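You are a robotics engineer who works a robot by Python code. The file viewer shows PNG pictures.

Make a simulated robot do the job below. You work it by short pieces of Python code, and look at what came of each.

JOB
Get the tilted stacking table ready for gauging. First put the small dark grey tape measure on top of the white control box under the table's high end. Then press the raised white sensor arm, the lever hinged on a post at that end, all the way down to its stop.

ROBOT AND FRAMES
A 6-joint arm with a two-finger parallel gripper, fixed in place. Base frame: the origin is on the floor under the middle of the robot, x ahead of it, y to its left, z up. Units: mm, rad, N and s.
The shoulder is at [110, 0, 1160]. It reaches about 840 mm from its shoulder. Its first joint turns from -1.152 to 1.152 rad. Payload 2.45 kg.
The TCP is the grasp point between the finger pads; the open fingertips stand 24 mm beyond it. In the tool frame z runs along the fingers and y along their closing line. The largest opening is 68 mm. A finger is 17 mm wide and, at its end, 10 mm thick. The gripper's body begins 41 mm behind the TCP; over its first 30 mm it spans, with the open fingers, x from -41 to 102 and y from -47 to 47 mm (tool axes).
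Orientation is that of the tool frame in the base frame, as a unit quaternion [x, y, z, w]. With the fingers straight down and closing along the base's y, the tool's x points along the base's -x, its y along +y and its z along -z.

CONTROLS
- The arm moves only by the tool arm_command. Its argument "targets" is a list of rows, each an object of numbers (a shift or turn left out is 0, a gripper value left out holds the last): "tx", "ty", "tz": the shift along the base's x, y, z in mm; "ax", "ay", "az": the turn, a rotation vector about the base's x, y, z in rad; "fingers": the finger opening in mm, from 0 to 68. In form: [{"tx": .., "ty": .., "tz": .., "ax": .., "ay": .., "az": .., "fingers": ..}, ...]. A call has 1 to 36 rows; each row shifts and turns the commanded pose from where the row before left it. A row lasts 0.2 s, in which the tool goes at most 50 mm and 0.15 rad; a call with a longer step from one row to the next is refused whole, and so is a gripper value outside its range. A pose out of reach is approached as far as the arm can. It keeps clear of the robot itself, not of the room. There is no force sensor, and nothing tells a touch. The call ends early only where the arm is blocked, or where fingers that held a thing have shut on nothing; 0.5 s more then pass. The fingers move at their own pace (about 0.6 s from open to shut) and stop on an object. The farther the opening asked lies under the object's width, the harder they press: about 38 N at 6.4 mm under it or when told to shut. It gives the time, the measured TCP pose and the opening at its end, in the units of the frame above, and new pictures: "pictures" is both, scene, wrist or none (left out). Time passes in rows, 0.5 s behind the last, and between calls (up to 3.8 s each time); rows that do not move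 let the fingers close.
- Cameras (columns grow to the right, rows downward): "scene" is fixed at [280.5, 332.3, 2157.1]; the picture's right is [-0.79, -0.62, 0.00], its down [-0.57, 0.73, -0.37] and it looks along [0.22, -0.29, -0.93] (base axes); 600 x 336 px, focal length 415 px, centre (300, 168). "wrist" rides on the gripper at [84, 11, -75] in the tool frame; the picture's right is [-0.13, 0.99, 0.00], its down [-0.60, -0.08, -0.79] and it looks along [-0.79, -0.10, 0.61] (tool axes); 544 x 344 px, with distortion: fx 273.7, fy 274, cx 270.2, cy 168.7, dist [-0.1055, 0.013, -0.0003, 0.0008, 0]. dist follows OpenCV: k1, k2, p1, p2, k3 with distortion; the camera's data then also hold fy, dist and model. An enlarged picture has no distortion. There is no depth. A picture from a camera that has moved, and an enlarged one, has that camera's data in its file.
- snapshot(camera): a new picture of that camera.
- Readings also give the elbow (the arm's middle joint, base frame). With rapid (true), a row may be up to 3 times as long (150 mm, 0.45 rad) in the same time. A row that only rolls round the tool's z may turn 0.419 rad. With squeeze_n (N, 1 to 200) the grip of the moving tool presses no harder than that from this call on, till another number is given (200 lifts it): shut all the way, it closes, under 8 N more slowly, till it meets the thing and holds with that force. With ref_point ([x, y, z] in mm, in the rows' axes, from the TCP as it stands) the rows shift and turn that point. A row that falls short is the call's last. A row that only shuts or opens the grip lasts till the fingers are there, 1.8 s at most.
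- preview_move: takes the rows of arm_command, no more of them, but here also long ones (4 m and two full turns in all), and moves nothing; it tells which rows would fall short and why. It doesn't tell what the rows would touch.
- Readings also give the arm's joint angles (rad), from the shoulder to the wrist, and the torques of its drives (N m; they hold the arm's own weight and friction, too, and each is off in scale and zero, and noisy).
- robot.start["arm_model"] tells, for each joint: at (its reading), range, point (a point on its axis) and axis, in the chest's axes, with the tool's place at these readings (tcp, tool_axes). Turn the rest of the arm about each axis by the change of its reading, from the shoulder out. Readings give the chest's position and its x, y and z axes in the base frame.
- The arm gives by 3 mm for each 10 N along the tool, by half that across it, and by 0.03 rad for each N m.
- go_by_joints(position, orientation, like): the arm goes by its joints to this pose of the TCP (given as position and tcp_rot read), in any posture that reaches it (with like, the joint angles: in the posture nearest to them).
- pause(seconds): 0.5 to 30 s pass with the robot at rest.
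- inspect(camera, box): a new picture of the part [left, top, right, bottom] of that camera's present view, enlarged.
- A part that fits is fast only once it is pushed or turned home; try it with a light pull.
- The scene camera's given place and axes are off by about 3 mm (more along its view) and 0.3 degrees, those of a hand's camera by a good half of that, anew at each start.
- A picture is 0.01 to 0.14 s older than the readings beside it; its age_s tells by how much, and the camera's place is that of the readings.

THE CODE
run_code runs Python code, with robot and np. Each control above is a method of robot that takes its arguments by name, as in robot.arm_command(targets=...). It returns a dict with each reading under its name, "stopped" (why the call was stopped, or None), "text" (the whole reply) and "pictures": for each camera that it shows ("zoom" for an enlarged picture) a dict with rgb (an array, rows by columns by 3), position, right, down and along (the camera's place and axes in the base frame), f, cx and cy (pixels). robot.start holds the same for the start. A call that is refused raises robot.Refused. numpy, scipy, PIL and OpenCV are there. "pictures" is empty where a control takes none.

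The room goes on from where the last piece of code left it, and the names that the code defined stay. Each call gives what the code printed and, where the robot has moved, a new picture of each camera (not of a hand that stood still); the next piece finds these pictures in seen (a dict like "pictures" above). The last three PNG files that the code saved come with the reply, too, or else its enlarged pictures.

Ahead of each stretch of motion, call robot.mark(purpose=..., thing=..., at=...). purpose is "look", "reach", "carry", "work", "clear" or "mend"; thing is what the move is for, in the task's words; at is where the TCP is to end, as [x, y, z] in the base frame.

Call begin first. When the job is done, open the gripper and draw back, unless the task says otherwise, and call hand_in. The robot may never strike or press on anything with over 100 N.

Request:
begin()

```text
The code runs in /workdir/runs/start0.
t: 0.0
position: [462.9, 0.7, 1369.4]
tcp_rot: [-0.002, 1.0, 0.0, 0.001]
width: 68.4
joint angles: [-0.002, -0.045, 0.0, 1.499, 0.002, 1.686, 0.002]
joint torques: [-0.07, -7.45, 0.36, -3.51, -0.01, -0.01, 0.01]
elbow: [121.8, 1.0, 1479.1]
chest position: [110.9, 0.2, 1159.6]
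chest axes: [[1.0, 0.0, 0.0], [0.0, 1.0, 0.0], [0.0, 0.0, 1.0]]
at 0 s; pictures: scene, wrist
```

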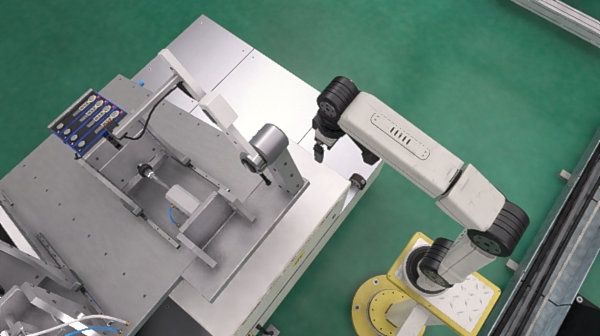

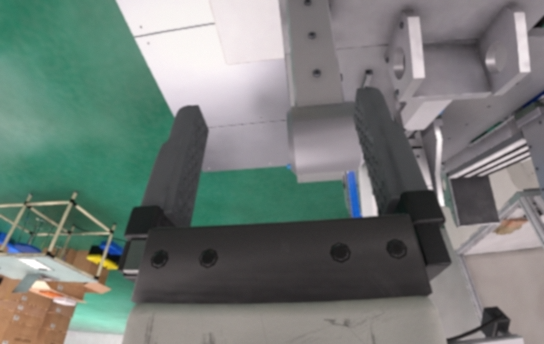

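```python
from PIL import Image
import cv2
print({k:v for k,v in robot.start.items() if k!='pictures'})
for k,p in robot.start['pictures'].items(): print(k,{a:b for a,b in p.items() if a!='rgb'})
def zoom(cam,box,name):
    r=robot.inspect(camera=cam,box=box)
    p=r['pictures']['zoom']; Image.fromarray(p['rgb']).save(name); print(p['rgb'].shape,{a:b for a,b in p.items() if a!='rgb'}); return p
z1=zoom('scene',[120,0,420,200],'z1.png')
z2=zoom('scene',[290,130,400,230],'z2.png')
z3=zoom('scene',[150,130,400,336],'z3.png')
```

```text
{'stopped': None, 'text': 't: 0.0\nposition: [462.9, 0.7, 1369.4]\ntcp_rot: [-0.002, 1.0, 0.0, 0.001]\nwidth: 68.4\njoint angles: [-0.002, -0.045, 0.0, 1.499, 0.002, 1.686, 0.002]\njoint torques: [-0.07, -7.45, 0.36, -3.51, -0.01, -0.01, 0.01]\nelbow: [121.8, 1.0, 1479.1]\nchest position: [110.9, 0.2, 1159.6]\nchest axes: [[1.0, 0.0, 0.0], [0.0, 1.0, 0.0], [0.0, 0.0, 1.0]]', 't': 0.0, 'position': [462.9, 0.7, 1369.4], 'tcp_rot': [-0.002, 1.0, 0.0, 0.001], 'width': 68.4, 'joint angles': [-0.002, -0.045, 0.0, 1.499, 0.002, 1.686, 0.002], 'joint torques': [-0.07, -7.45, 0.36, -3.51, -0.01, -0.01, 0.01], 'elbow': [121.8, 1.0, 1479.1], 'chest position': [110.9, 0.2, 1159.6], 'chest axes': [[1.0, 0.0, 0.0], [0.0, 1.0, 0.0], [0.0, 0.0, 1.0]], 'arm_model': {'at': [-0.00209, -0.04608, 0.0, 1.49889, 0.00105, 1.68686, 0.00087], 'range': [[-1.11701, 1.11701], [-0.31416, 2.70526], [0.0, 0.0], [0.03491, 2.56563], [-2.86234, 2.86234], [-2.00713, 2.00713], [-3.00197, 3.00197]], 'point': [[0.0, 0.0, -118.0], [0.0, 0.0, 0.0], [-4.4, 0.0, 94.9], [14.0, 0.0, 317.8], [119.7, 0.3, 359.2], [351.5, 0.7, 386.6], [351.6, 0.8, 320.6]], 'axis': [[0.0, 0.0, -1.0], [-0.0021, 1.0, 0.0], [0.0, 0.0, 0.0], [-0.0021, 1.0, 0.0], [0.9931, 0.0021, 0.1177], [-0.0022, 1.0, 0.001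], [0.0019, 0.001, -1.0]], 'slides': [False, False, False, False, False, False, False], 'tcp': [351.8, 0.9, 209.6], 'tool_axes': [[-1.0, -0.0013, -0.0019], [-0.0013, 1.0, 0.001], [0.0019, 0.001, -1.0]]}}
scene {'position': array([ 280.5,  332.3, 2157.1]), 'right': array([-0.788 , -0.6157,  0.    ]), 'down': array([-0.5732,  0.7336, -0.3651]), 'along': array([ 0.2248, -0.2877, -0.931 ]), 'f': 414.7, 'cx': 300.0, 'cy': 168.0, 'age_s': 0.048}
wrist {'position': array([ 378. ,   11.4, 1443.3]), 'right': array([0.1266, 0.992 , 0.0012]), 'down': array([ 0.6029, -0.0779,  0.7941]), 'along': array([ 0.7877, -0.0998, -0.6079]), 'f': 273.7, 'cx': 270.2, 'cy': 168.7, 'fy': 274.0, 'dist': array([-0.1055,  0.013 , -0.0003,  0.0008,  0.    ]), 'model': 'radial', 'age_s': 0.026}
(336, 600, 3) {'position': array([ 280.5,  332.3, 2157.1]), 'right': array([-0.788 , -0.6157,  0.    ]), 'down': array([-0.5732,  0.7336, -0.3651]), 'along': array([ 0.2248, -0.2877, -0.931 ]), 'f': 696.8, 'cx': 350.4, 'cy': 282.2, 'age_s': 0.048}
(336, 600, 3) {'position': array([ 280.5,  332.3, 2157.1]), 'right': array([-0.788 , -0.6157,  0.    ]), 'down': array([-0.5732,  0.7336, -0.3651]), 'along': array([ 0.2248, -0.2877, -0.931 ]), 'f': 1393.5, 'cx': 148.8, 'cy': 127.7, 'age_s': 0.048}
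(336, 600, 3) {'position': array([ 280.5,  332.3, 2157.1]), 'right': array([-0.788 , -0.6157,  0.    ]), 'down': array([-0.5732,  0.7336, -0.3651]), 'along': array([ 0.2248, -0.2877, -0.931 ]), 'f': 676.5, 'cx': 340.8, 'cy': 62.0, 'age_s': 0.048}
at 0 s; pictures: z1.png, z2.png, z3.png
```

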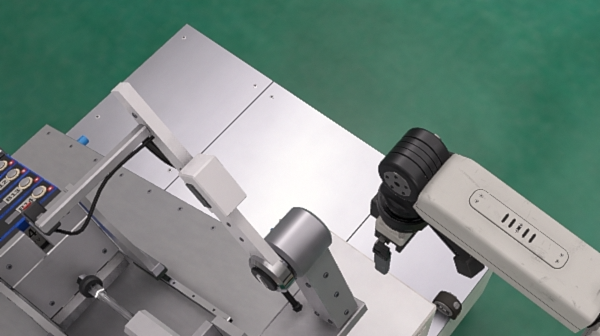

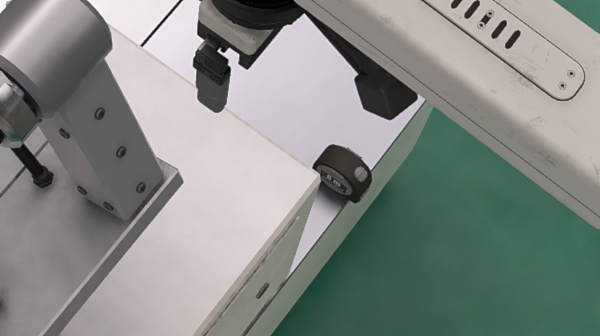

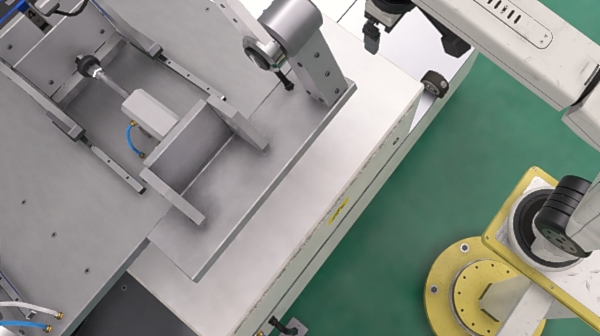

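```python
def zoom(cam,box,name,s=2):
    r=robot.inspect(camera=cam,box=box)
    p=r['pictures']['zoom']; im=Image.fromarray(p['rgb']); im.resize((im.width*s,im.height*s),Image.LANCZOS).save(name); print(name,p['rgb'].shape,p['f'],p['cx'],p['cy']); p['s']=s; return p
z1=zoom('scene',[330,160,390,205],'z1.png')
z2=zoom('scene',[190,80,320,200],'z2.png')
z3=zoom('scene',[80,30,240,160],'z3.png')
```

```text
z1.png (336, 600, 3) 3096.7 -148.0 59.7
z2.png (336, 600, 3) 1161.3 426.0 246.4
z3.png (336, 600, 3) 1071.9 661.8 356.7
at 0 s; pictures: z1.png, z2.png, z3.png
```

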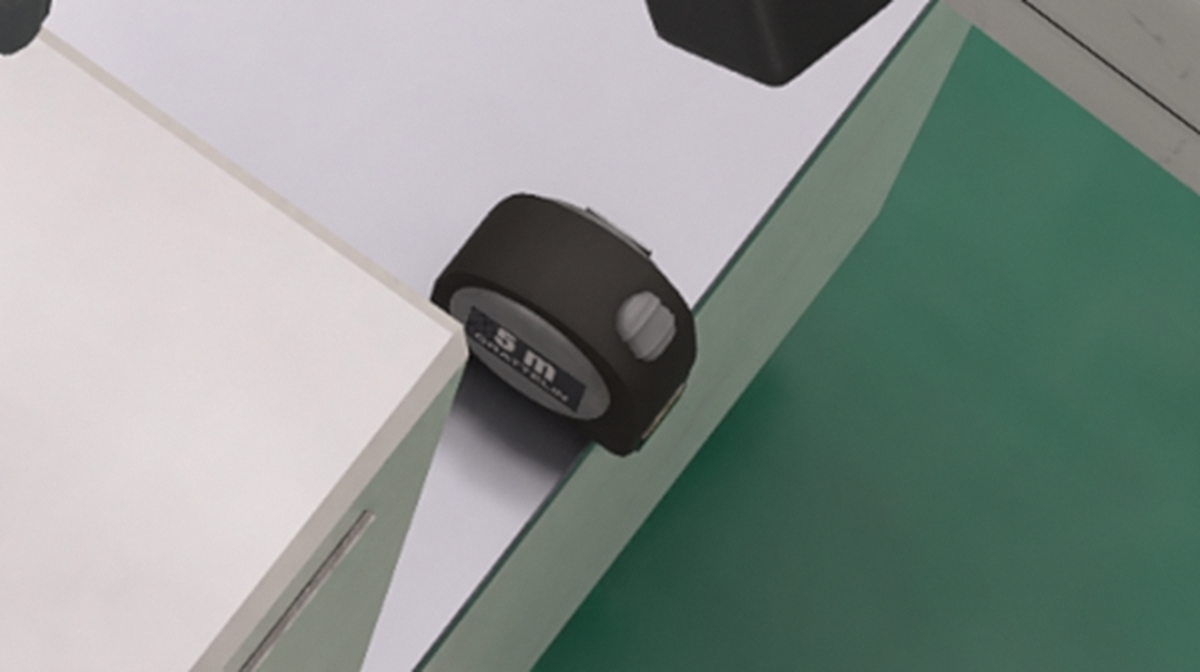

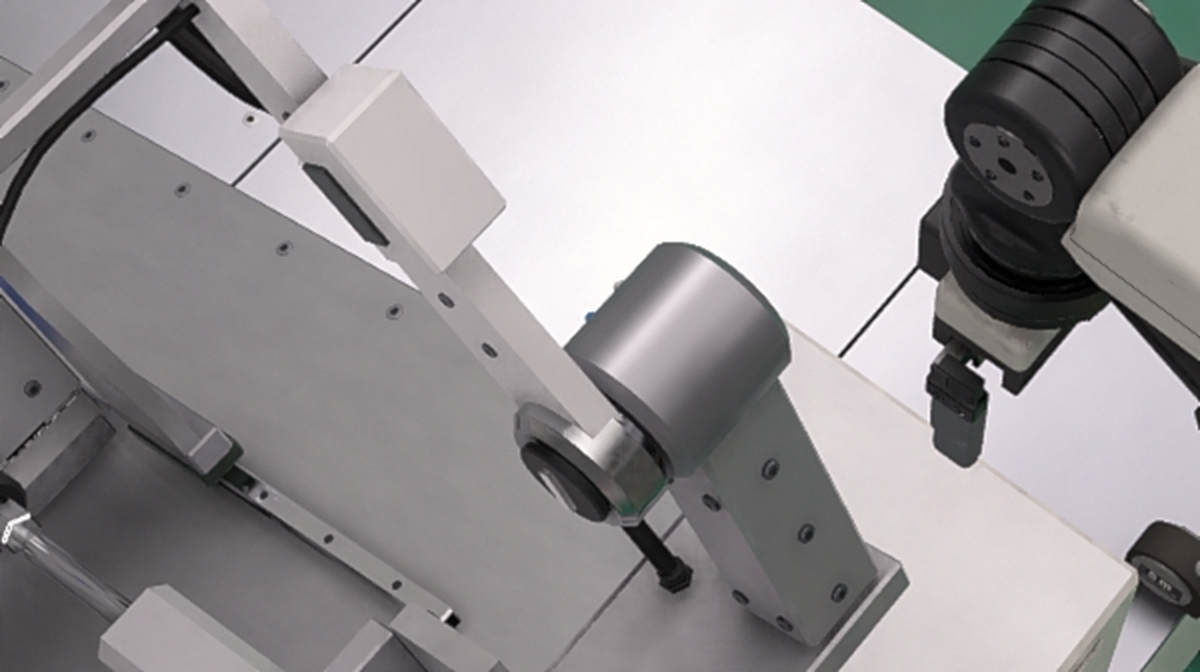

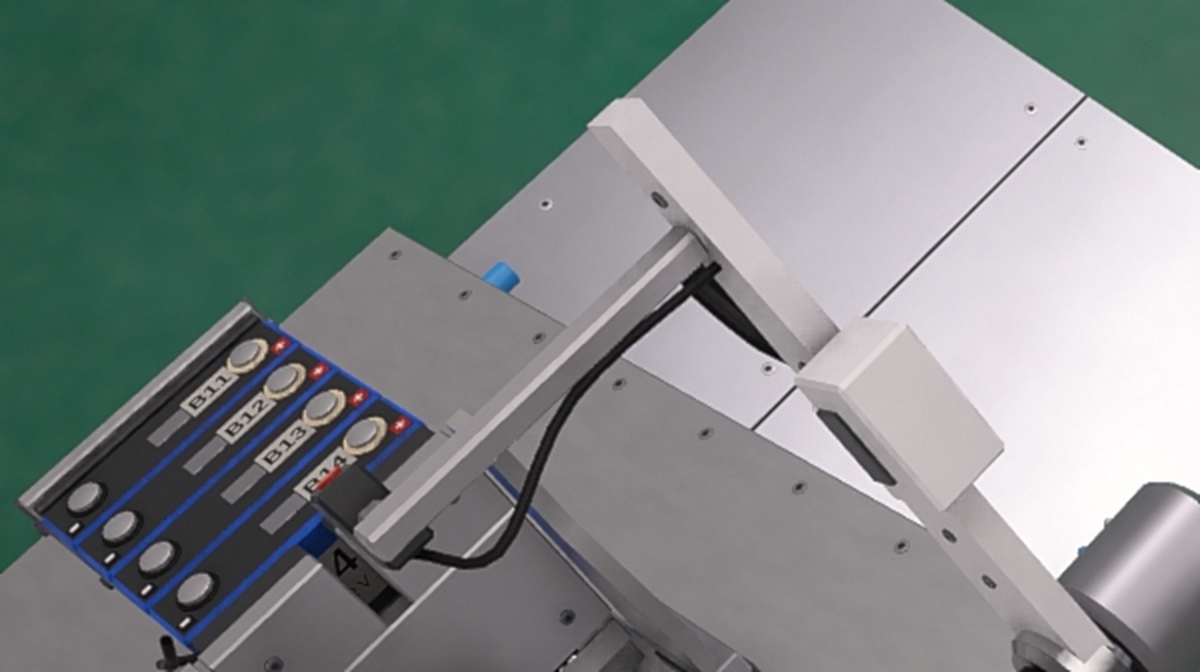

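```python
S1,S2,S3=z1,z2,z3
W1=zoom('wrist',[190,0,400,130],'w1.png')
W2=zoom('wrist',[260,60,480,230],'w2.png')
W3=zoom('wrist',[0,0,544,344],'w3.png')
print({a:b for a,b in W1.items() if a!='rgb'})
```

```text
w1.png (346, 544, 3) 666.7 206.1 439.5
w2.png (346, 544, 3) 514.2 67.4 221.7
w3.png (346, 544, 3) 230.5 271.0 168.8
{'position': array([ 378. ,   11.4, 1443.3]), 'right': array([0.1266, 0.992 , 0.0012]), 'down': array([ 0.6029, -0.0779,  0.7941]), 'along': array([ 0.7877, -0.0998, -0.6079]), 'f': 666.7, 'cx': 206.1, 'cy': 439.5, 'age_s': 0.026, 's': 2}
at 0 s; pictures: w1.png, w2.png, w3.png
```

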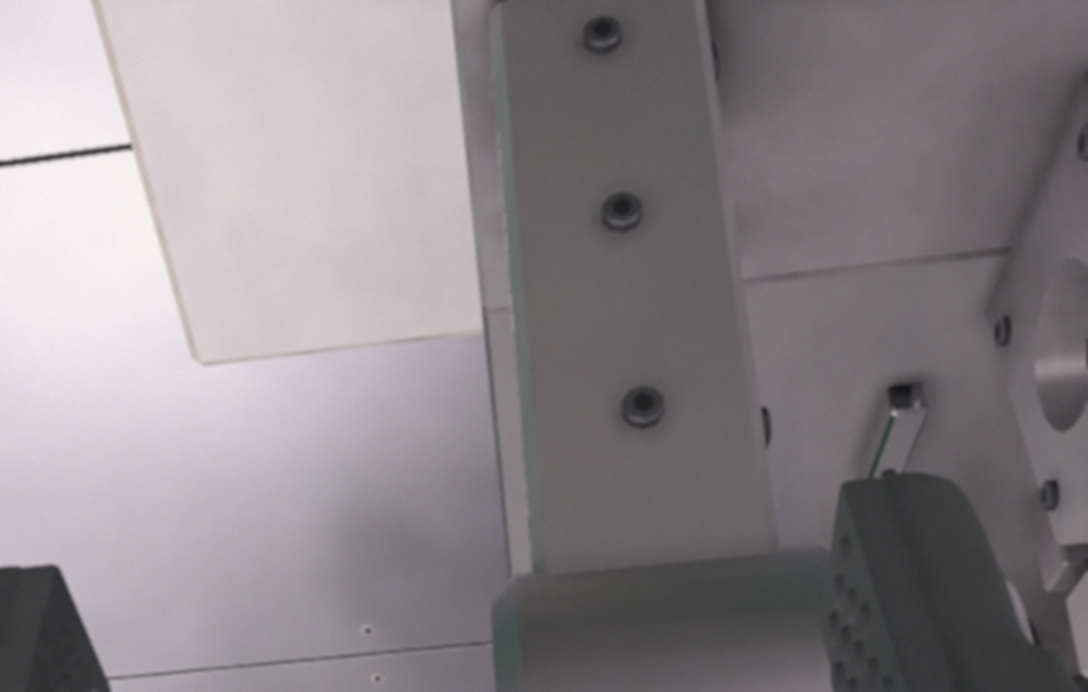

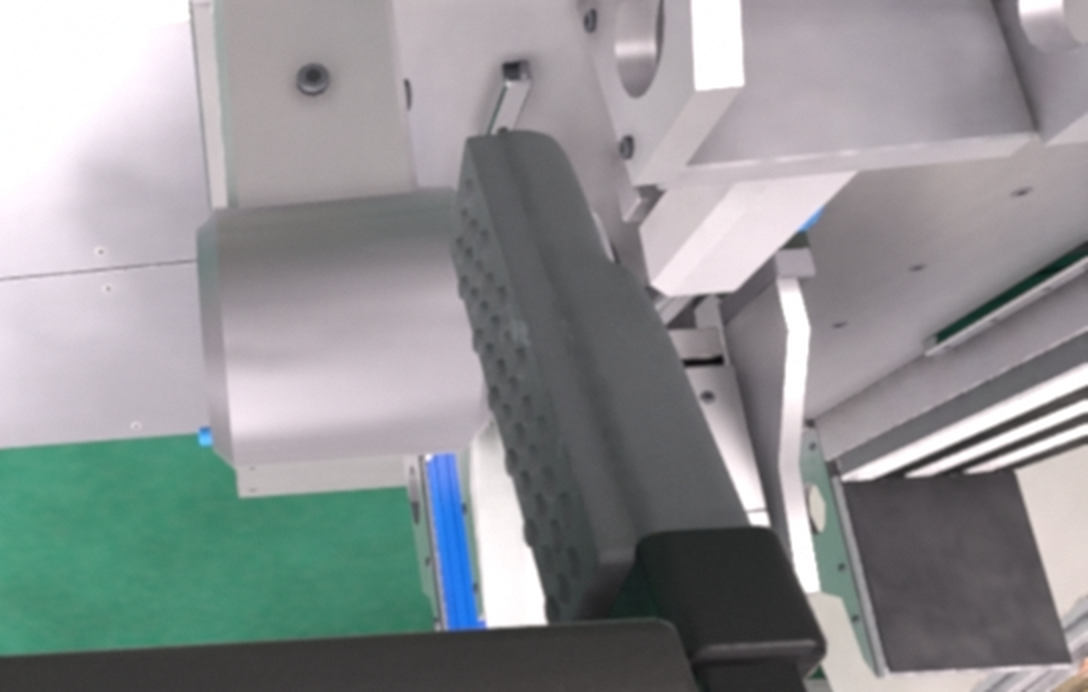

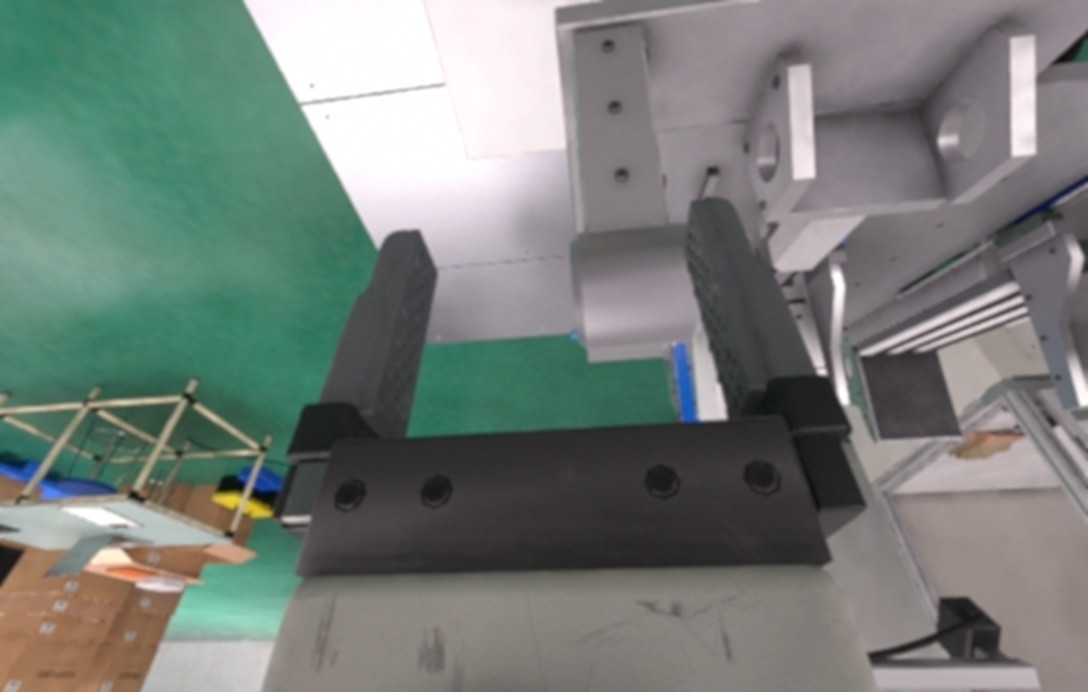

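```python
np.set_printoptions(precision=1,suppress=True)
def ray(p,u,v):
    s=p.get('s',1); u=(u+0.5)/s-0.5; v=(v+0.5)/s-0.5
    if 'dist' in p and p['dist'] is not None:
        K=np.array([[p['f'],0,p['cx']],[0,p['fy'],p['cy']],[0,0,1]])
        x,y=cv2.undistortPoints(np.array([[[u,v]]],float),K,np.array(p['dist'])).ravel()
    else: x=(u-p['cx'])/p['f']; y=(v-p['cy'])/p['f']
    d=x*np.array(p['right'])+y*np.array(p['down'])+np.array(p['along'])
    return np.array(p['position']),d/np.linalg.norm(d)
def tri(*obs):
    A=np.zeros((3,3));b=np.zeros(3);R=[ray(*o) for o in obs]
    for o,d in R:
        M=np.eye(3)-np.outer(d,d);A+=M;b+=M@o
    X=np.linalg.solve(A,b)
    return X,[round(float(np.linalg.norm(np.cross(X-o,d))),1) for o,d in R]
def onp(p,u,v,val,ax=2):
    o,d=ray(p,u,v); return o+d*(val-o[ax])/d[ax]
def proj(p,X):
    q=np.array(X,float)-p['position']; x=q@p['right']/(q@p['along']); y=q@p['down']/(q@p['along'])
    fy=p['f']
    if 'dist' in p:
        k1,k2,p1,p2,k3=p['dist'];r2=x*x+y*y;m=1+k1*r2+k2*r2*r2
        x,y=x*m+2*p1*x*y+p2*(r2+2*x*x),y*m+p1*(r2+2*y*y)+2*p2*x*y;fy=p['fy']
    s=p.get('s',1)
    return np.array([(x*p['f']+p['cx']+.5)*s-.5,(y*fy+p['cy']+.5)*s-.5])
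for a,b in [((770,468),(643,407)),((806,533),(622,211)),((839,593),(602,34))]: print('post screw',tri((S2,*a),(W1,*b)))
print('deck',tri((S3,545,204),(W2,136,425)),tri((S3,768,369),(W2,99,251)))
print('blue',tri((S3,505,272),(W2,203,436)))
print('rail end',tri((S2,450,618),(W1,903,395)))
print('table corner',tri((S2,903,570),(W3,556,24)),tri((S2,908,582),(W3,556,8)))
print('table far corner',tri((S3,389,229),(W2,238,497)))
S4=zoom('scene',[280,120,400,230],'z1.png')
S5=zoom('scene',[150,220,330,336],'z2.png')
S6=zoom('scene',[250,170,370,290],'z3.png')
```

```text
post screw (array([ 555.3,   41.9, 1177. ]), [1.3, 1.3])
post screw (array([ 535.8,   42.2, 1126.2]), [1.6, 1.6])
post screw (array([ 516.7,   42.2, 1074. ]), [2.1, 2.1])
deck (array([1548.2, -135.1,  505. ]), [0.8, 0.8]) (array([1360.9, -171.6,  340.6]), [8.8, 8.8])
blue (array([1435.9,  -33.5,  622.3]), [0.5, 0.5])
rail end (array([685.5, 158.7, 994.4]), [0.7, 0.7])
table corner (array([ 504.3,    6.7, 1053.1]), [3.1, 3.1]) (array([ 499.9,    6.9, 1039. ]), [1.7, 1.7])
table far corner (array([1500.1,    7.1,  676.9]), [2.4, 2.4])
z1.png (336, 600, 3) 1266.8 177.8 146.6
z2.png (336, 600, 3) 1201.3 473.8 -150.6
z3.png (336, 600, 3) 1161.3 272.0 -5.6
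at 0 s; pictures: z1.png, z2.png, z3.png
```

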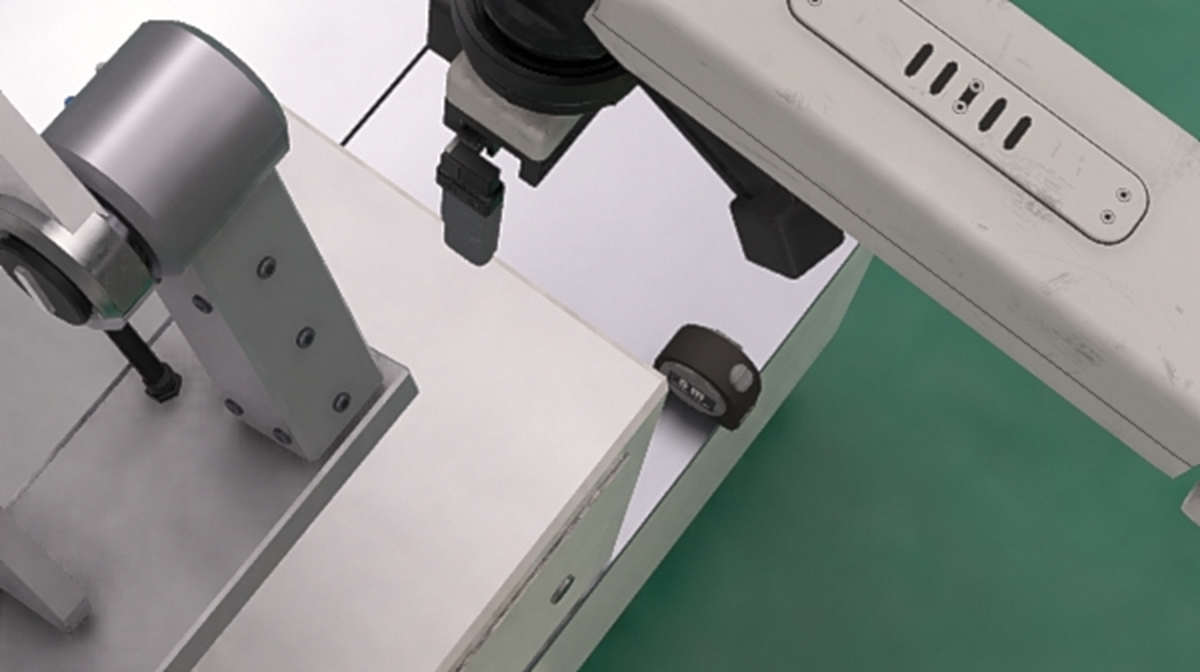

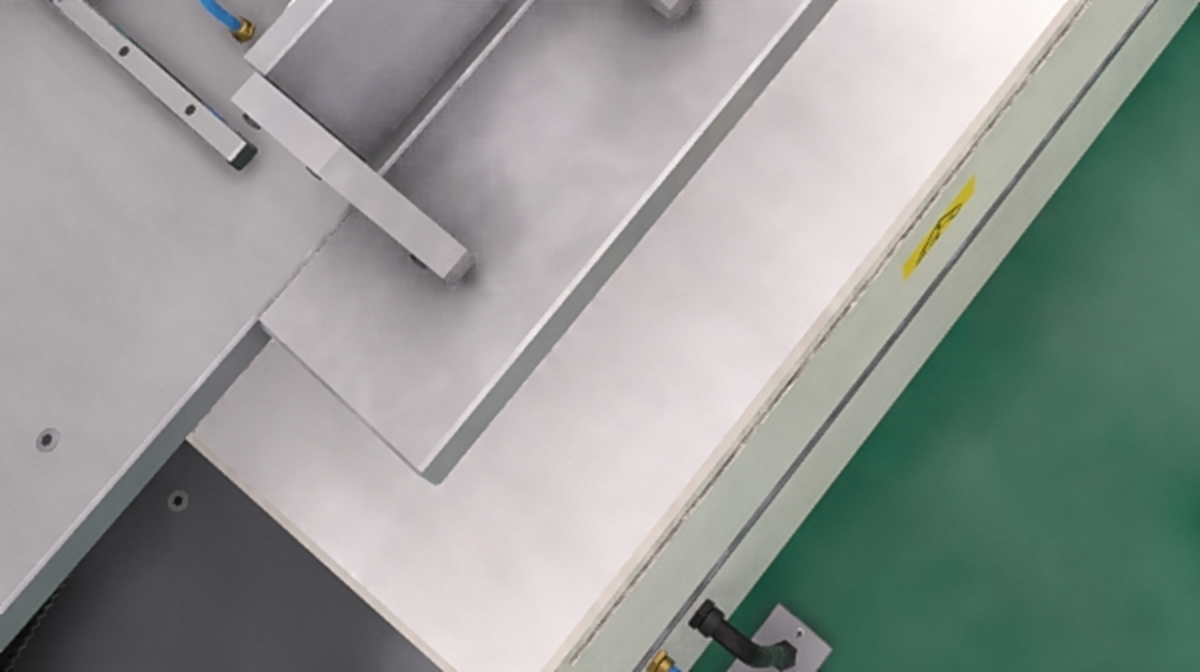

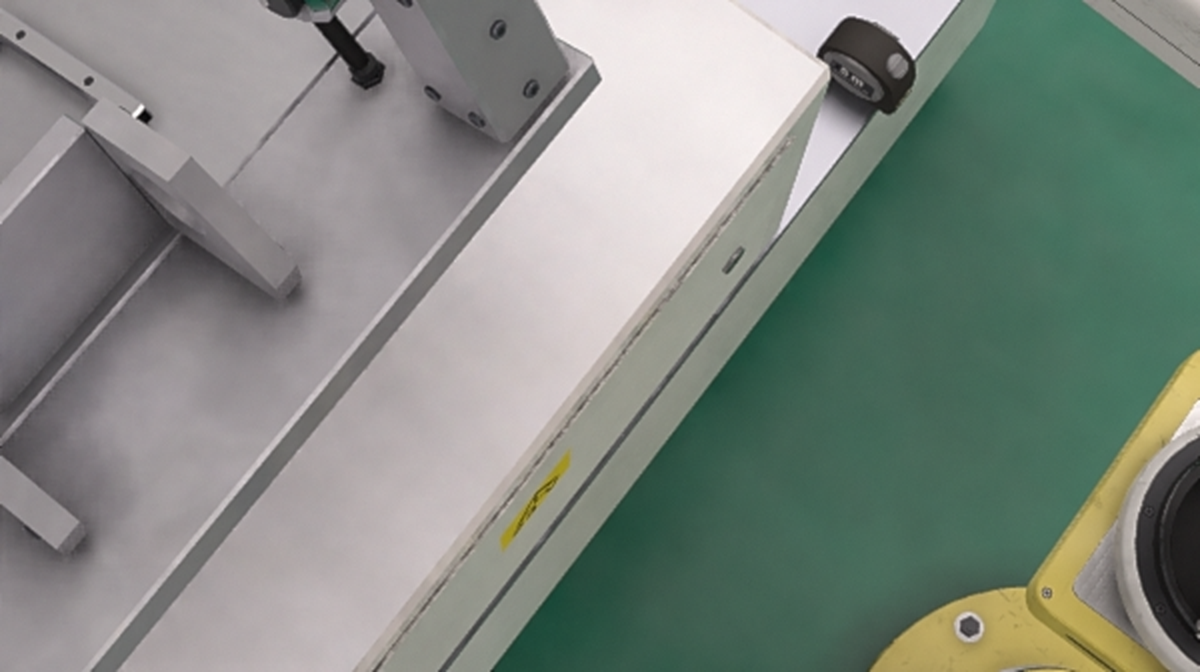

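```python
def plane(p,a,b):
    o,d1=ray(p,*a);_,d2=ray(p,*b);n=np.cross(d1,d2);return o,n/np.linalg.norm(n)
def hit(p,uv,pl):
    o,d=ray(p,*uv);return o+d*((pl[0]-o)@pl[1])/(d@pl[1])
SC=robot.start['pictures']['scene']; WR=robot.start['pictures']['wrist']
pl=plane(S4,(285,109),(660,378))
print('box edge',hit(W1,(99,0),pl),hit(W1,(201,360),pl))
pl=plane(S3,(945,0),(1199,170))
print('deck edge',hit(W3,(245,0),pl),hit(W3,(377,248),pl))
pl=plane(S3,(730,0),(450,258))
print('deck far edge',hit(W2,(0,447),pl),hit(W2,(195,435),pl))
pl=plane(S4,(343,145),(428,46))
print('seam1',hit(W1,(0,163),pl),hit(W1,(130,147),pl))
pl=plane(S3,(1085,97),(868,315))
print('seam2',hit(W1,(110,678),pl),hit(W1,(490,642),pl))
print(tri((S3,768,369),(W2,107,288)))
print(tri((S3,1085,97),(W3,300,104)))
```

```text
box edge [ 569.5 -138.4  841.7] [ 719.6 -134.1  855. ]
deck edge [ 598.4 -559.   448.4] [1153.4 -535.9  495.1]
deck far edge [1573.2 -345.1  506.6] [1558.4  -50.7  524.6]
seam1 [ 744.4 -303.6  550.1] [ 741.5 -214.7  559.8]
seam2 [1231.3 -388.8  512.9] [1230.4  -23.8  514.5]
(array([1268.9, -135.3,  505.4]), [1.9, 1.9])
(array([-205. ,  803.3, 2936.3]), [60.4, 60.4])
at 0 s; pictures: none, as the robot has not moved
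```

```python
for z in (820,850,880): print('box corner',z,onp(S1,462,328,z),onp(S6,360,665,z),onp(S5,190,438,z), onp(W1,201,360,z))
for z in (480,505,530,560): print('deck',z,'box foot',onp(S4,607,567,z),'front edge',onp(S1,415,668,z),onp(S1,935,5,z),'tape foot',onp(S1,622,456,z),onp(S1,432,300,z),onp(S1,690,385,z))
S7=zoom('scene',[150,0,400,170],'z1.png')
S8=zoom('scene',[0,0,600,336],'z2.png')
S9=zoom('scene',[340,165,376,195],'z3.png')
```

```text
box corner 820 [ 435.2 -147.3  820. ] [436.  299.6 820. ] [661.4 501.6 820. ] [ 739.9 -142.8  820. ]
box corner 850 [ 431.8 -136.6  850. ] [432.5 300.3 850. ] [652.9 497.8 850. ] [ 722.5 -135.4  850. ]
box corner 880 [ 428.3 -125.8  880. ] [429.  301.1 880. ] [644.3 494.  880. ] [ 705.1 -127.9  880. ]
deck 480 box foot [ 427.3 -133.5  480. ] front edge [ 426.2 -178.5  480. ] [ 423.6 -436.4  480. ] tape foot [ 416.2 -265.8  480. ] [ 486.3 -270.9  480. ] [ 413.2 -295.3  480. ]
deck 505 box foot [ 425.1 -126.6  505. ] front edge [ 424.  -170.9  505. ] [ 421.5 -425.   505. ] tape foot [ 414.2 -256.9  505. ] [ 483.3 -261.9  505. ] [ 411.2 -286.   505. ]
deck 530 box foot [ 422.9 -119.7  530. ] front edge [ 421.8 -163.3  530. ] [ 419.4 -413.5  530. ] tape foot [ 412.2 -248.   530. ] [ 480.2 -253.   530. ] [ 409.2 -276.6  530. ]
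deck 560 box foot [ 420.3 -111.3  560. ] front edge [ 419.2 -154.2  560. ] [ 416.8 -399.8  560. ] tape foot [ 409.8 -237.3  560. ] [ 476.5 -242.2  560. ] [ 406.8 -265.4  560. ]
z1.png (336, 600, 3) 819.7 349.4 332.0
z2.png (336, 600, 3) 414.7 300.0 168.0
z3.png (336, 600, 3) 4645.1 -349.6 33.6
at 0 s; pictures: z1.png, z2.png, z3.png
```

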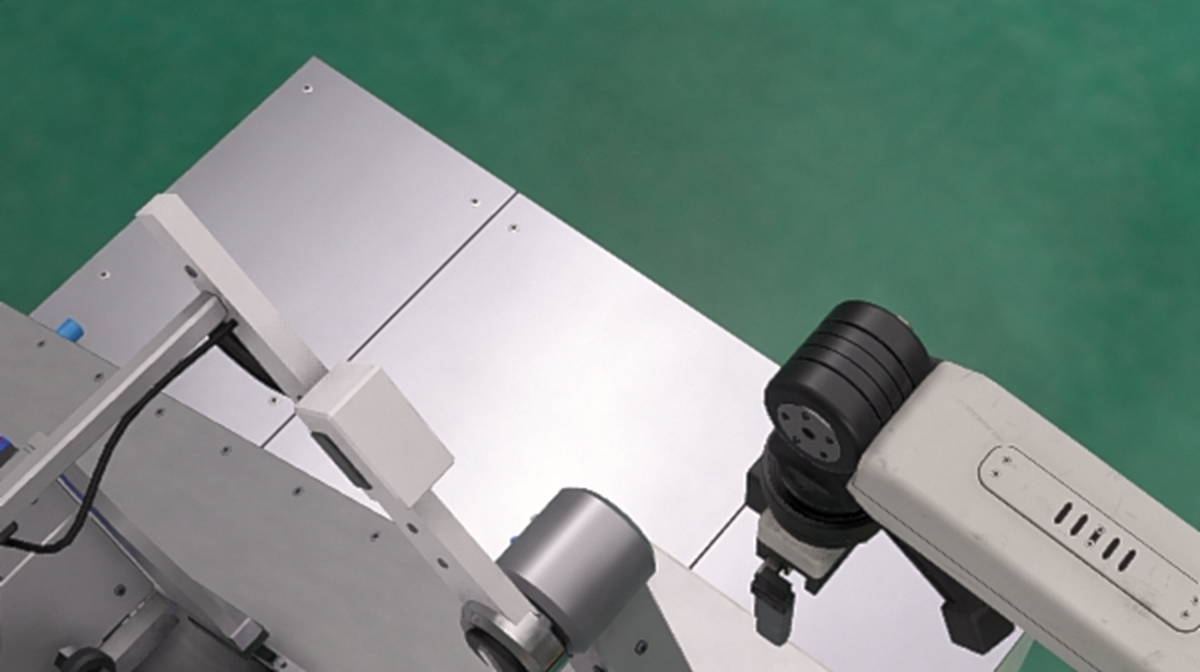

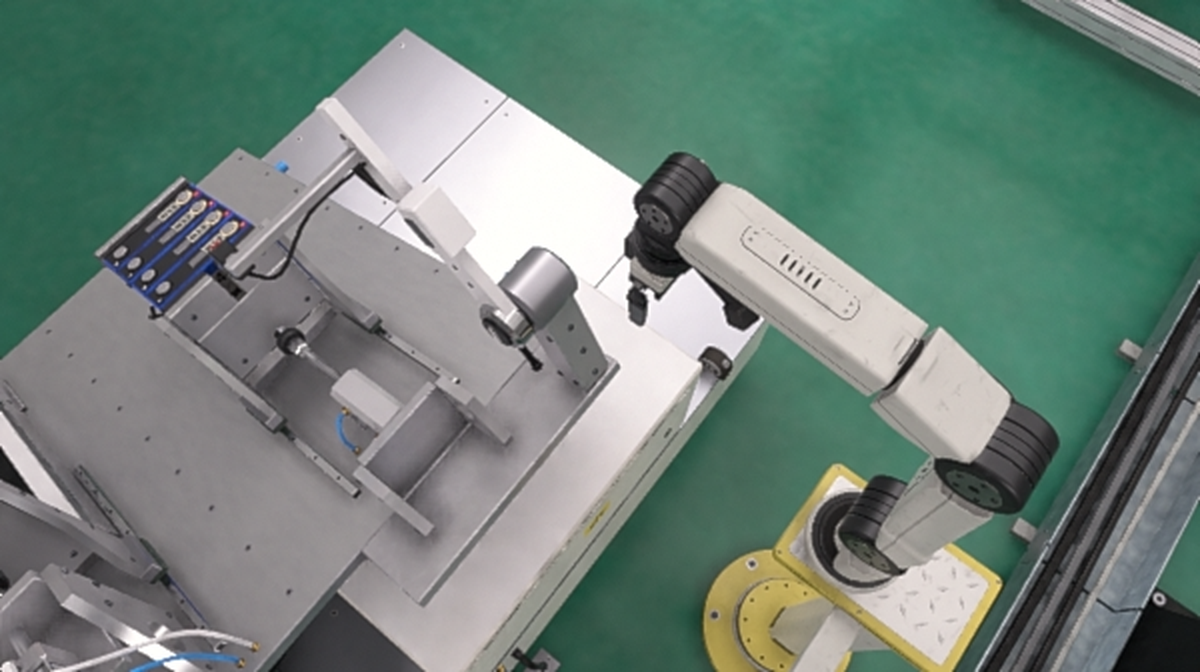

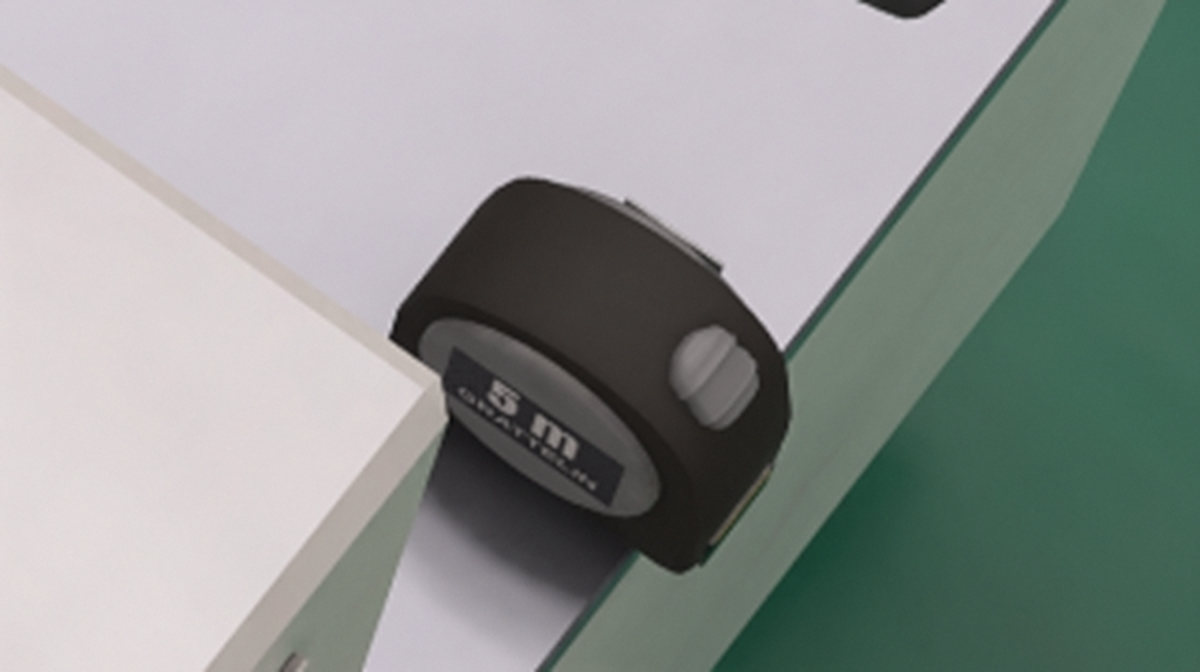

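```python
from scipy.spatial.transform import Rotation as Rot
pl=plane(S2,(475,245),(615,410))
print('lever edge',hit(W2,(472,455),pl),hit(W2,(487,622),pl))
for y in (85,100,115,130):
    print(y,'cap',onp(S2,562,480,y,1),'top -y edge',onp(S2,615,410,y,1),onp(S2,475,245,y,1),onp(S3,640,99,y,1),'top +y edge',onp(S2,592,437,y,1),onp(S3,605,125,y,1))
print('post top corners',onp(S2,778,380,1195),onp(S2,708,462,1195))
print('stop bolt foot',onp(S2,675,578,1015))
for z in (560,575): print('tape top',onp(S9,650,215,z),onp(S9,565,335,z))
print(robot.preview_move(targets=[dict(tx=-15,ty=-278,tz=-500),dict(tz=-200),dict(tz=-125)])['text'])
```

```text
lever edge [ 632.3   79.6 1261. ] [ 662.9   80.2 1300.2]
85 cap [ 656.4   85.  1088.1] top -y edge [ 601.6   85.  1252.9] [ 665.5   85.  1328. ] [ 805.7   85.  1479.7] top +y edge [ 622.6   85.  1192.5] [ 846.1   85.  1430.4]
100 cap [ 633.6  100.  1152.9] top -y edge [ 582.1  100.  1307.8] [ 642.1  100.  1378.3] [ 773.9  100.  1520.8] top +y edge [ 601.9  100.  1251. ] [ 811.8  100.  1474.5]
115 cap [ 610.8  115.  1217.8] top -y edge [ 562.6  115.  1362.6] [ 618.8  115.  1428.6] [ 742.   115.  1561.9] top +y edge [ 581.1  115.  1309.5] [ 777.5  115.  1518.6]
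130 cap [ 588.   130.  1282.6] top -y edge [ 543.1  130.  1417.4] [ 595.4  130.  1478.9] [ 710.2  130.  1602.9] top +y edge [ 560.4  130.  1368.1] [ 743.2  130.  1562.6]
post top corners [ 573.4   12.3 1195. ] [ 573.    62.9 1195. ]
stop bolt foot [ 599.9   73.6 1015. ]
tape top [ 453.2 -290.7  560. ] [ 452. -262.  560.]
tape top [ 451.6 -284.9  575. ] [ 450.4 -256.4  575. ]
every row is in reach
at 0 s; pictures: scene, wrist
```

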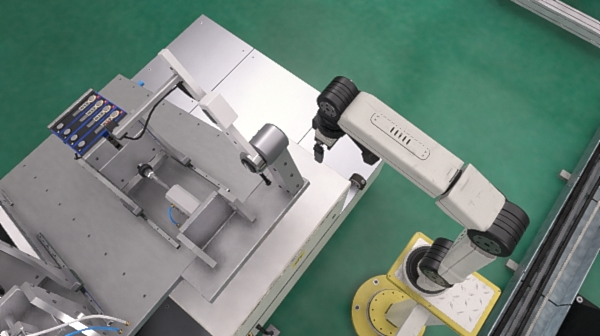

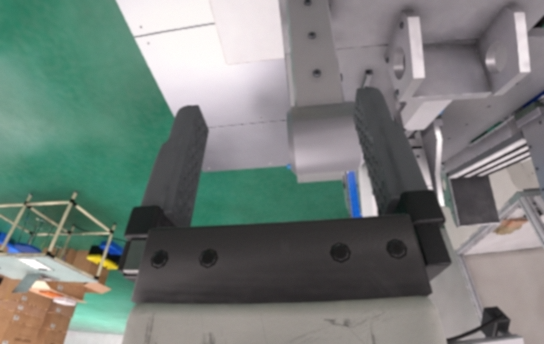

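```python
CP=np.array(robot.start['position'],float); CR=Rot.from_quat([0,1,0,0]); R0=CR
def rows_from(poses,P=None,R=None):
    P=CP.copy() if P is None else P; R=CR if R is None else R; rows=[]
    for q in poses:
        p,r=np.array(q[0],float),q[1]
        d=p-P; a=(r*R.inv()).as_rotvec()
        row=dict(tx=float(d[0]),ty=float(d[1]),tz=float(d[2]),ax=float(a[0]),ay=float(a[1]),az=float(a[2]))
        if len(q)>2 and q[2] is not None: row['fingers']=float(q[2])
        rows.append(row);P,R=p,r
    return rows
def run(poses,**kw):
    global CP,CR,last
    rows=rows_from(poses)
    last=robot.arm_command(targets=rows,**kw)
    CP,CR=np.array(poses[-1][0],float),poses[-1][1]
    print(last['text']); print('stopped',last['stopped'],'err',np.array(last['position'])-CP)
    return last
def bez(ctrl,n=400):
    from math import comb
    c=np.array(ctrl,float);k=len(c)-1;t=np.linspace(0,1,n)[:,None]
    return sum(comb(k,i)*t**i*(1-t)**(k-i)*c[i] for i in range(k+1))
def sample(pts,step=45,ein=(.4,.75),eout=(.7,.35)):
    s=np.r_[0,np.cumsum(np.linalg.norm(np.diff(pts,axis=0),axis=1))];L=s[-1]
    m=max(0,int(np.ceil(L/step-sum(ein)-sum(eout))))
    w=np.cumsum(list(ein)+[1]*m+list(eout));w=w/w[-1]
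    return [np.array([np.interp(x*L,s,pts[:,i]) for i in range(3)]) for x in w],w
B=bez([CP,(450,-278,1330),(448,-278,1150),(448,-278,660)])
i=int(np.argmax(B[:,1]<-205));print(B[i])
P,w=sample(B[:i+1],eout=(.7,))
robot.mark(purpose='reach',thing='tape measure',at=[448,-278,545])
r=run([(p,R0) for p in P])
A1=zoom('wrist',[0,0,544,344],'w1.png')
A2=zoom('wrist',[380,150,544,344],'w2.png')
```

```text
[ 452.8 -205.2 1263.8]
t: 1.9
position: [450.6, -206.4, 1262.1]
tcp_rot: [-0.002, 1.0, 0.0, 0.001]
width: 68.4
joint angles: [0.545, 0.084, 0.0, 1.665, 0.003, 1.393, -0.548]
joint torques: [-0.16, -9.73, 0.35, -3.39, -0.09, -0.12, 0.05]
elbow: [156.0, -26.4, 1475.6]
joints allow a turn about the tool's z of: [3.491, -2.443]
chest position: [110.9, 0.2, 1159.6]
chest axes: [[1.0, 0.0, 0.0], [0.0, 1.0, 0.0], [0.0, 0.0, 1.0]]
stopped None err [-2.2 -1.2 -1.7]
w1.png (346, 544, 3) 230.5 271.0 168.8
w2.png (346, 544, 3) 413.8 41.5 31.5
at 2 s; pictures: scene, wrist, w1.png, w2.png
```

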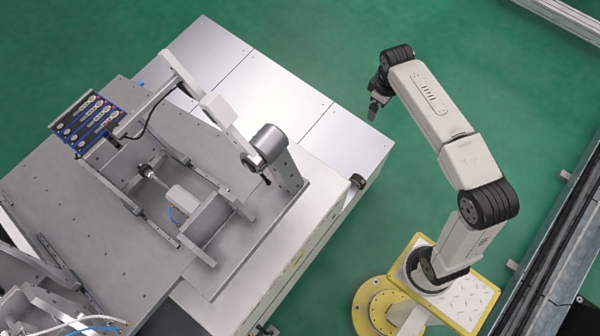

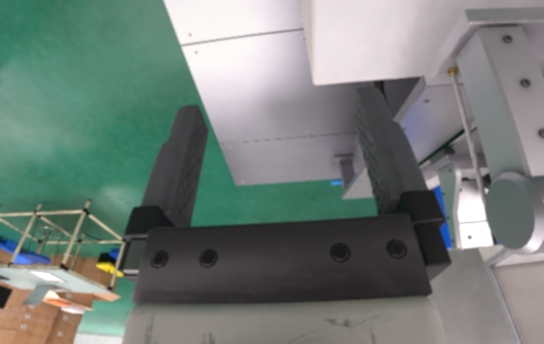

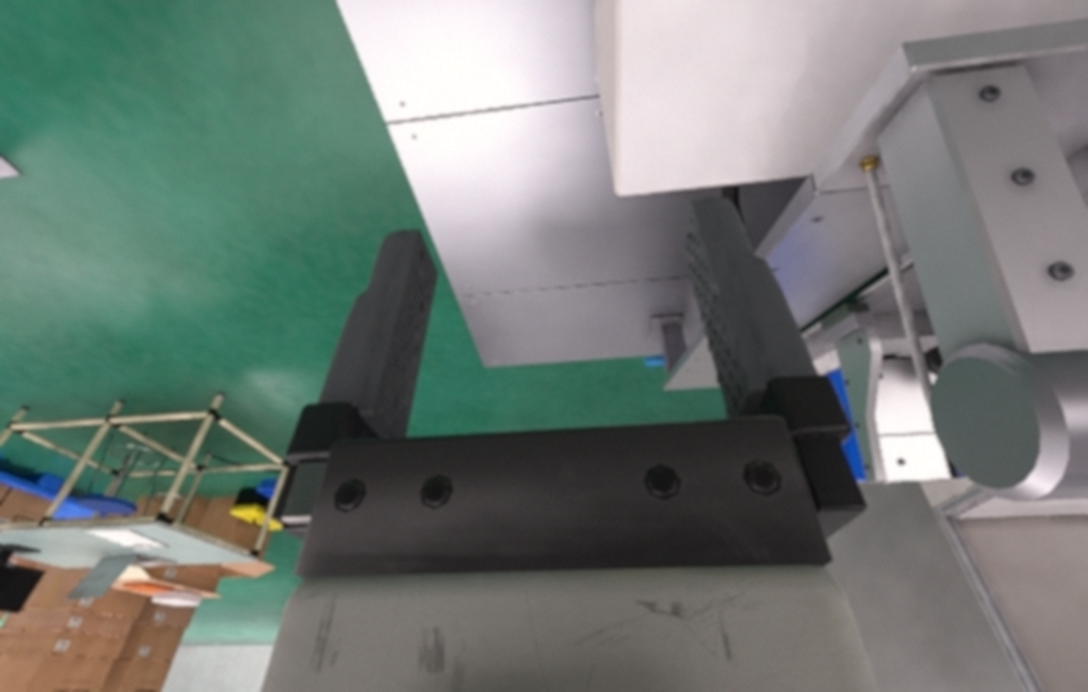

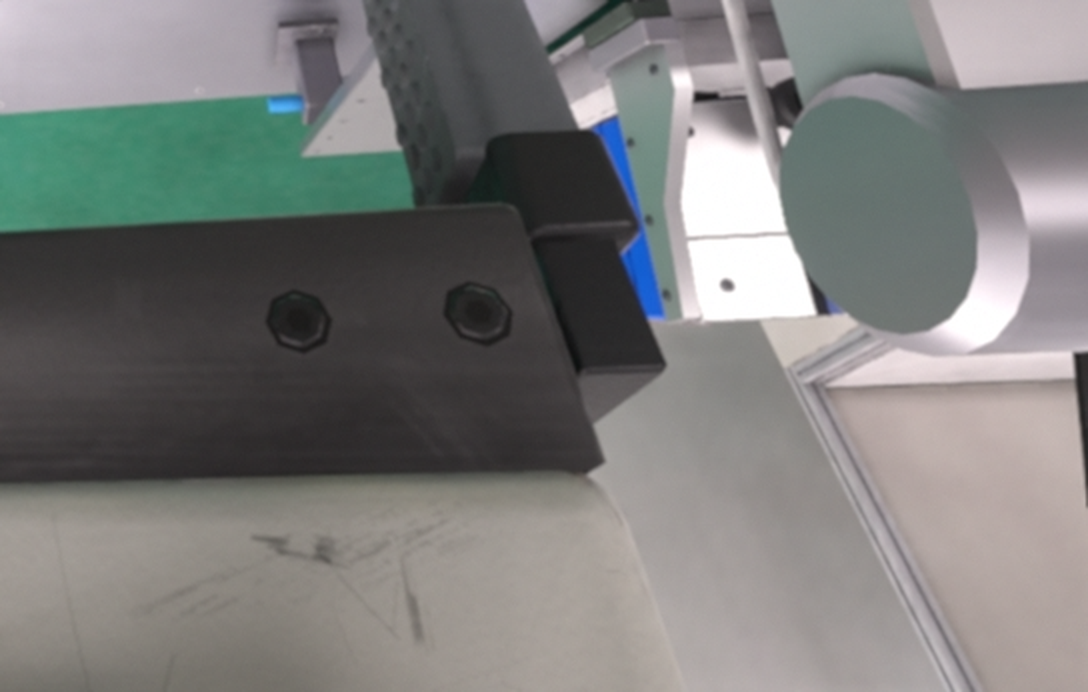

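```python
A3=zoom('wrist',[160,0,340,110],'w1.png')
T1=zoom('scene',[290,70,410,190],'z1.png')
print('box corner',tri((A1,619,194),(W1,203,362)))
print('post screws',tri((A1,989,93),(W1,602,34),(S2,839,593)),tri((A1,1060,270),(W1,643,407),(S2,770,468)))
print('table corner',tri((A1,903,43),(W3,556,8)))
for y in (-5,0,5,10): print(onp(A2,878,216,y,1),onp(A2,850,100,y,1),onp(A2,905,335,y,1))
```

```text
w1.png (346, 544, 3) 781.2 334.9 512.6
z1.png (336, 600, 3) 1161.3 160.0 274.4
box corner (array([ 742.3, -142.5,  818.6]), [0.3, 0.3])
post screws (array([ 519.7,   41.1, 1067.4]), [2.2, 1.7, 3.4]) (array([ 558.9,   40.6, 1170.7]), [1.9, 1.9, 2.7])
table corner (array([ 506.1,    6. , 1026.3]), [0.5, 0.5])
[ 600.    -5.  1231.8] [ 585.7   -5.  1202.8] [ 614.6   -5.  1259.8]
[ 606.2    0.  1229. ] [ 591.4    0.  1199.2] [ 621.1    0.  1257.8]
[ 612.3    5.  1226.3] [ 597.1    5.  1195.7] [ 627.5    5.  1255.8]
[ 618.4   10.  1223.5] [ 602.9   10.  1192.2] [ 634.    10.  1253.7]
at 2 s; pictures: w1.png, z1.png
```

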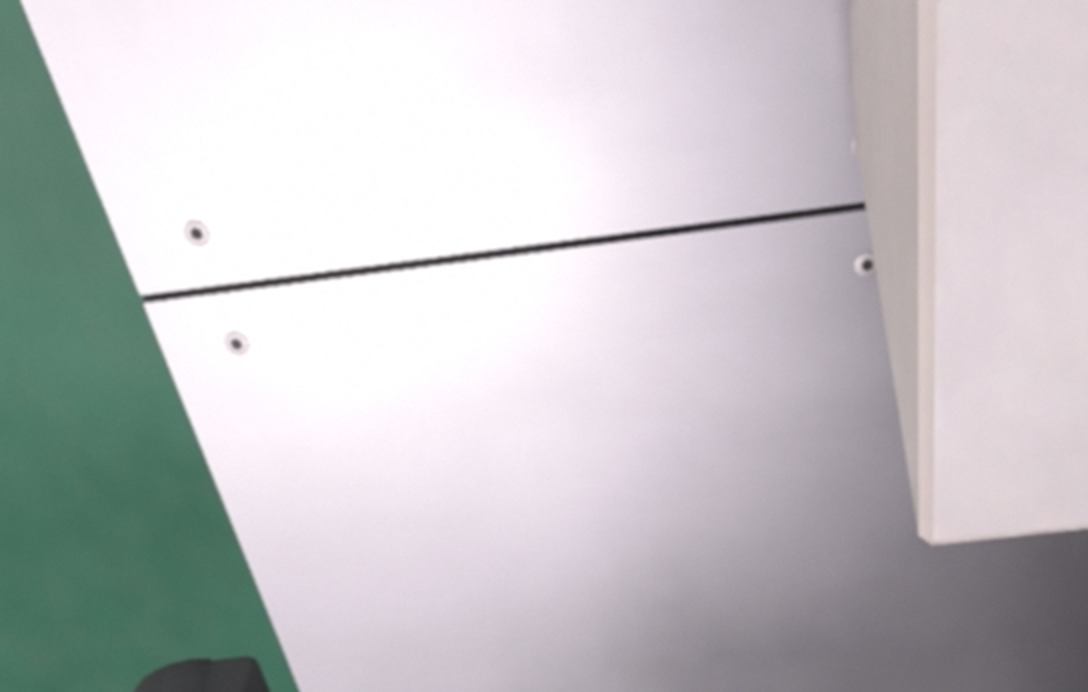

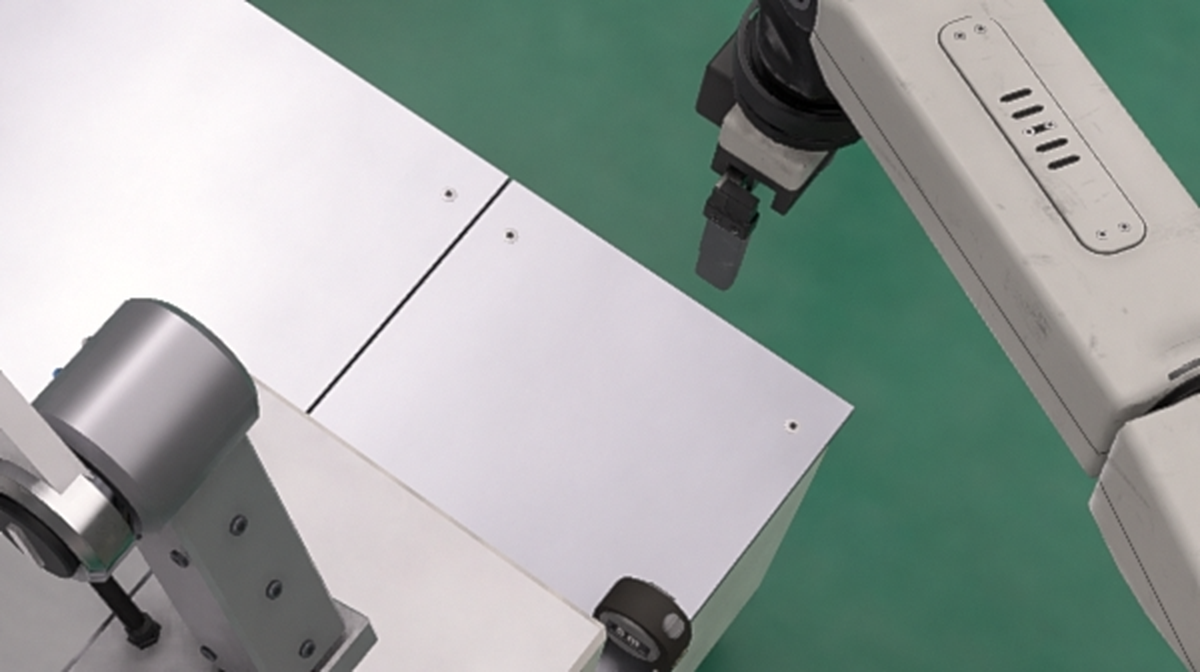

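```python
for t,a,w_ in [((510,235),(196,233),(312,86)),((449,194),(236,343),(327,117)),((511,179),(143,299),(300,104))]:
    print(tri((T1,*t),(A3,*a)),tri((A3,*a),(W3,*w_)),tri((T1,*t),(A3,*a),(W3,*w_)))
pl=plane(S9,(0,88),(425,382))
print('box edge',hit(A3,(938,0),pl),hit(A3,(933,540),pl))
print(tri((A3,933,543),(W1,204,363)))
```

```text
(array([ 730.2, -492.3,  501. ]), [3.6, 3.6]) (array([ 749.4, -508.9,  462.8]), [0.2, 0.2]) (array([ 733.9, -493.8,  494.9]), [4.5, 3.6, 3.7])
(array([ 791.4, -492.1,  501.6]), [3.6, 3.6]) (array([ 811.2, -507.3,  468. ]), [0.1, 0.1]) (array([ 794. , -492.3,  499.2]), [4.3, 3.7, 3.6])
(array([ 757.8, -531.1,  508. ]), [3.4, 3.4]) (array([ 779.4, -551.1,  466.2]), [0.6, 0.6]) (array([ 762. , -533.4,  500.5]), [4.0, 3.8, 3.6])
box edge [ 553.6 -141.5  827.3] [ 743.1 -141.4  819.8]
(array([ 741.2, -141.5,  822.7]), [1.0, 1.0])
at 2 s; pictures: none, as the robot has not moved
```

```python
B=bez([CP,(450,-282,1150),(449,-282,1000),(449,-282,650)])
P,w=sample(B,ein=(.6,))
r=run([(p,R0) for p in P])
B1=zoom('wrist',[150,0,410,160],'w1.png')
T2=zoom('scene',[320,120,420,210],'z1.png')
```

```text
t: 5.5
position: [448.6, -281.2, 650.2]
tcp_rot: [-0.002, 1.0, 0.0, 0.001]
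width: 68.4
joint angles: [0.696, 1.517, 0.0, 1.344, 0.007, 0.279, -0.705]
joint torques: [-0.07, -17.18, 0.38, -1.16, -0.05, 0.01, 0.02]
elbow: [353.4, -202.4, 1149.7]
joints allow a turn about the tool's z of: [3.665, -2.269]
chest position: [110.9, 0.2, 1159.6]
chest axes: [[1.0, 0.0, 0.0], [0.0, 1.0, 0.0], [0.0, 0.0, 1.0]]
stopped None err [-0.4  0.8  0.2]
w1.png (346, 544, 3) 534.5 250.9 358.0
z1.png (336, 600, 3) 1548.4 38.7 179.2
at 6 s; pictures: scene, wrist, w1.png, z1.png
```

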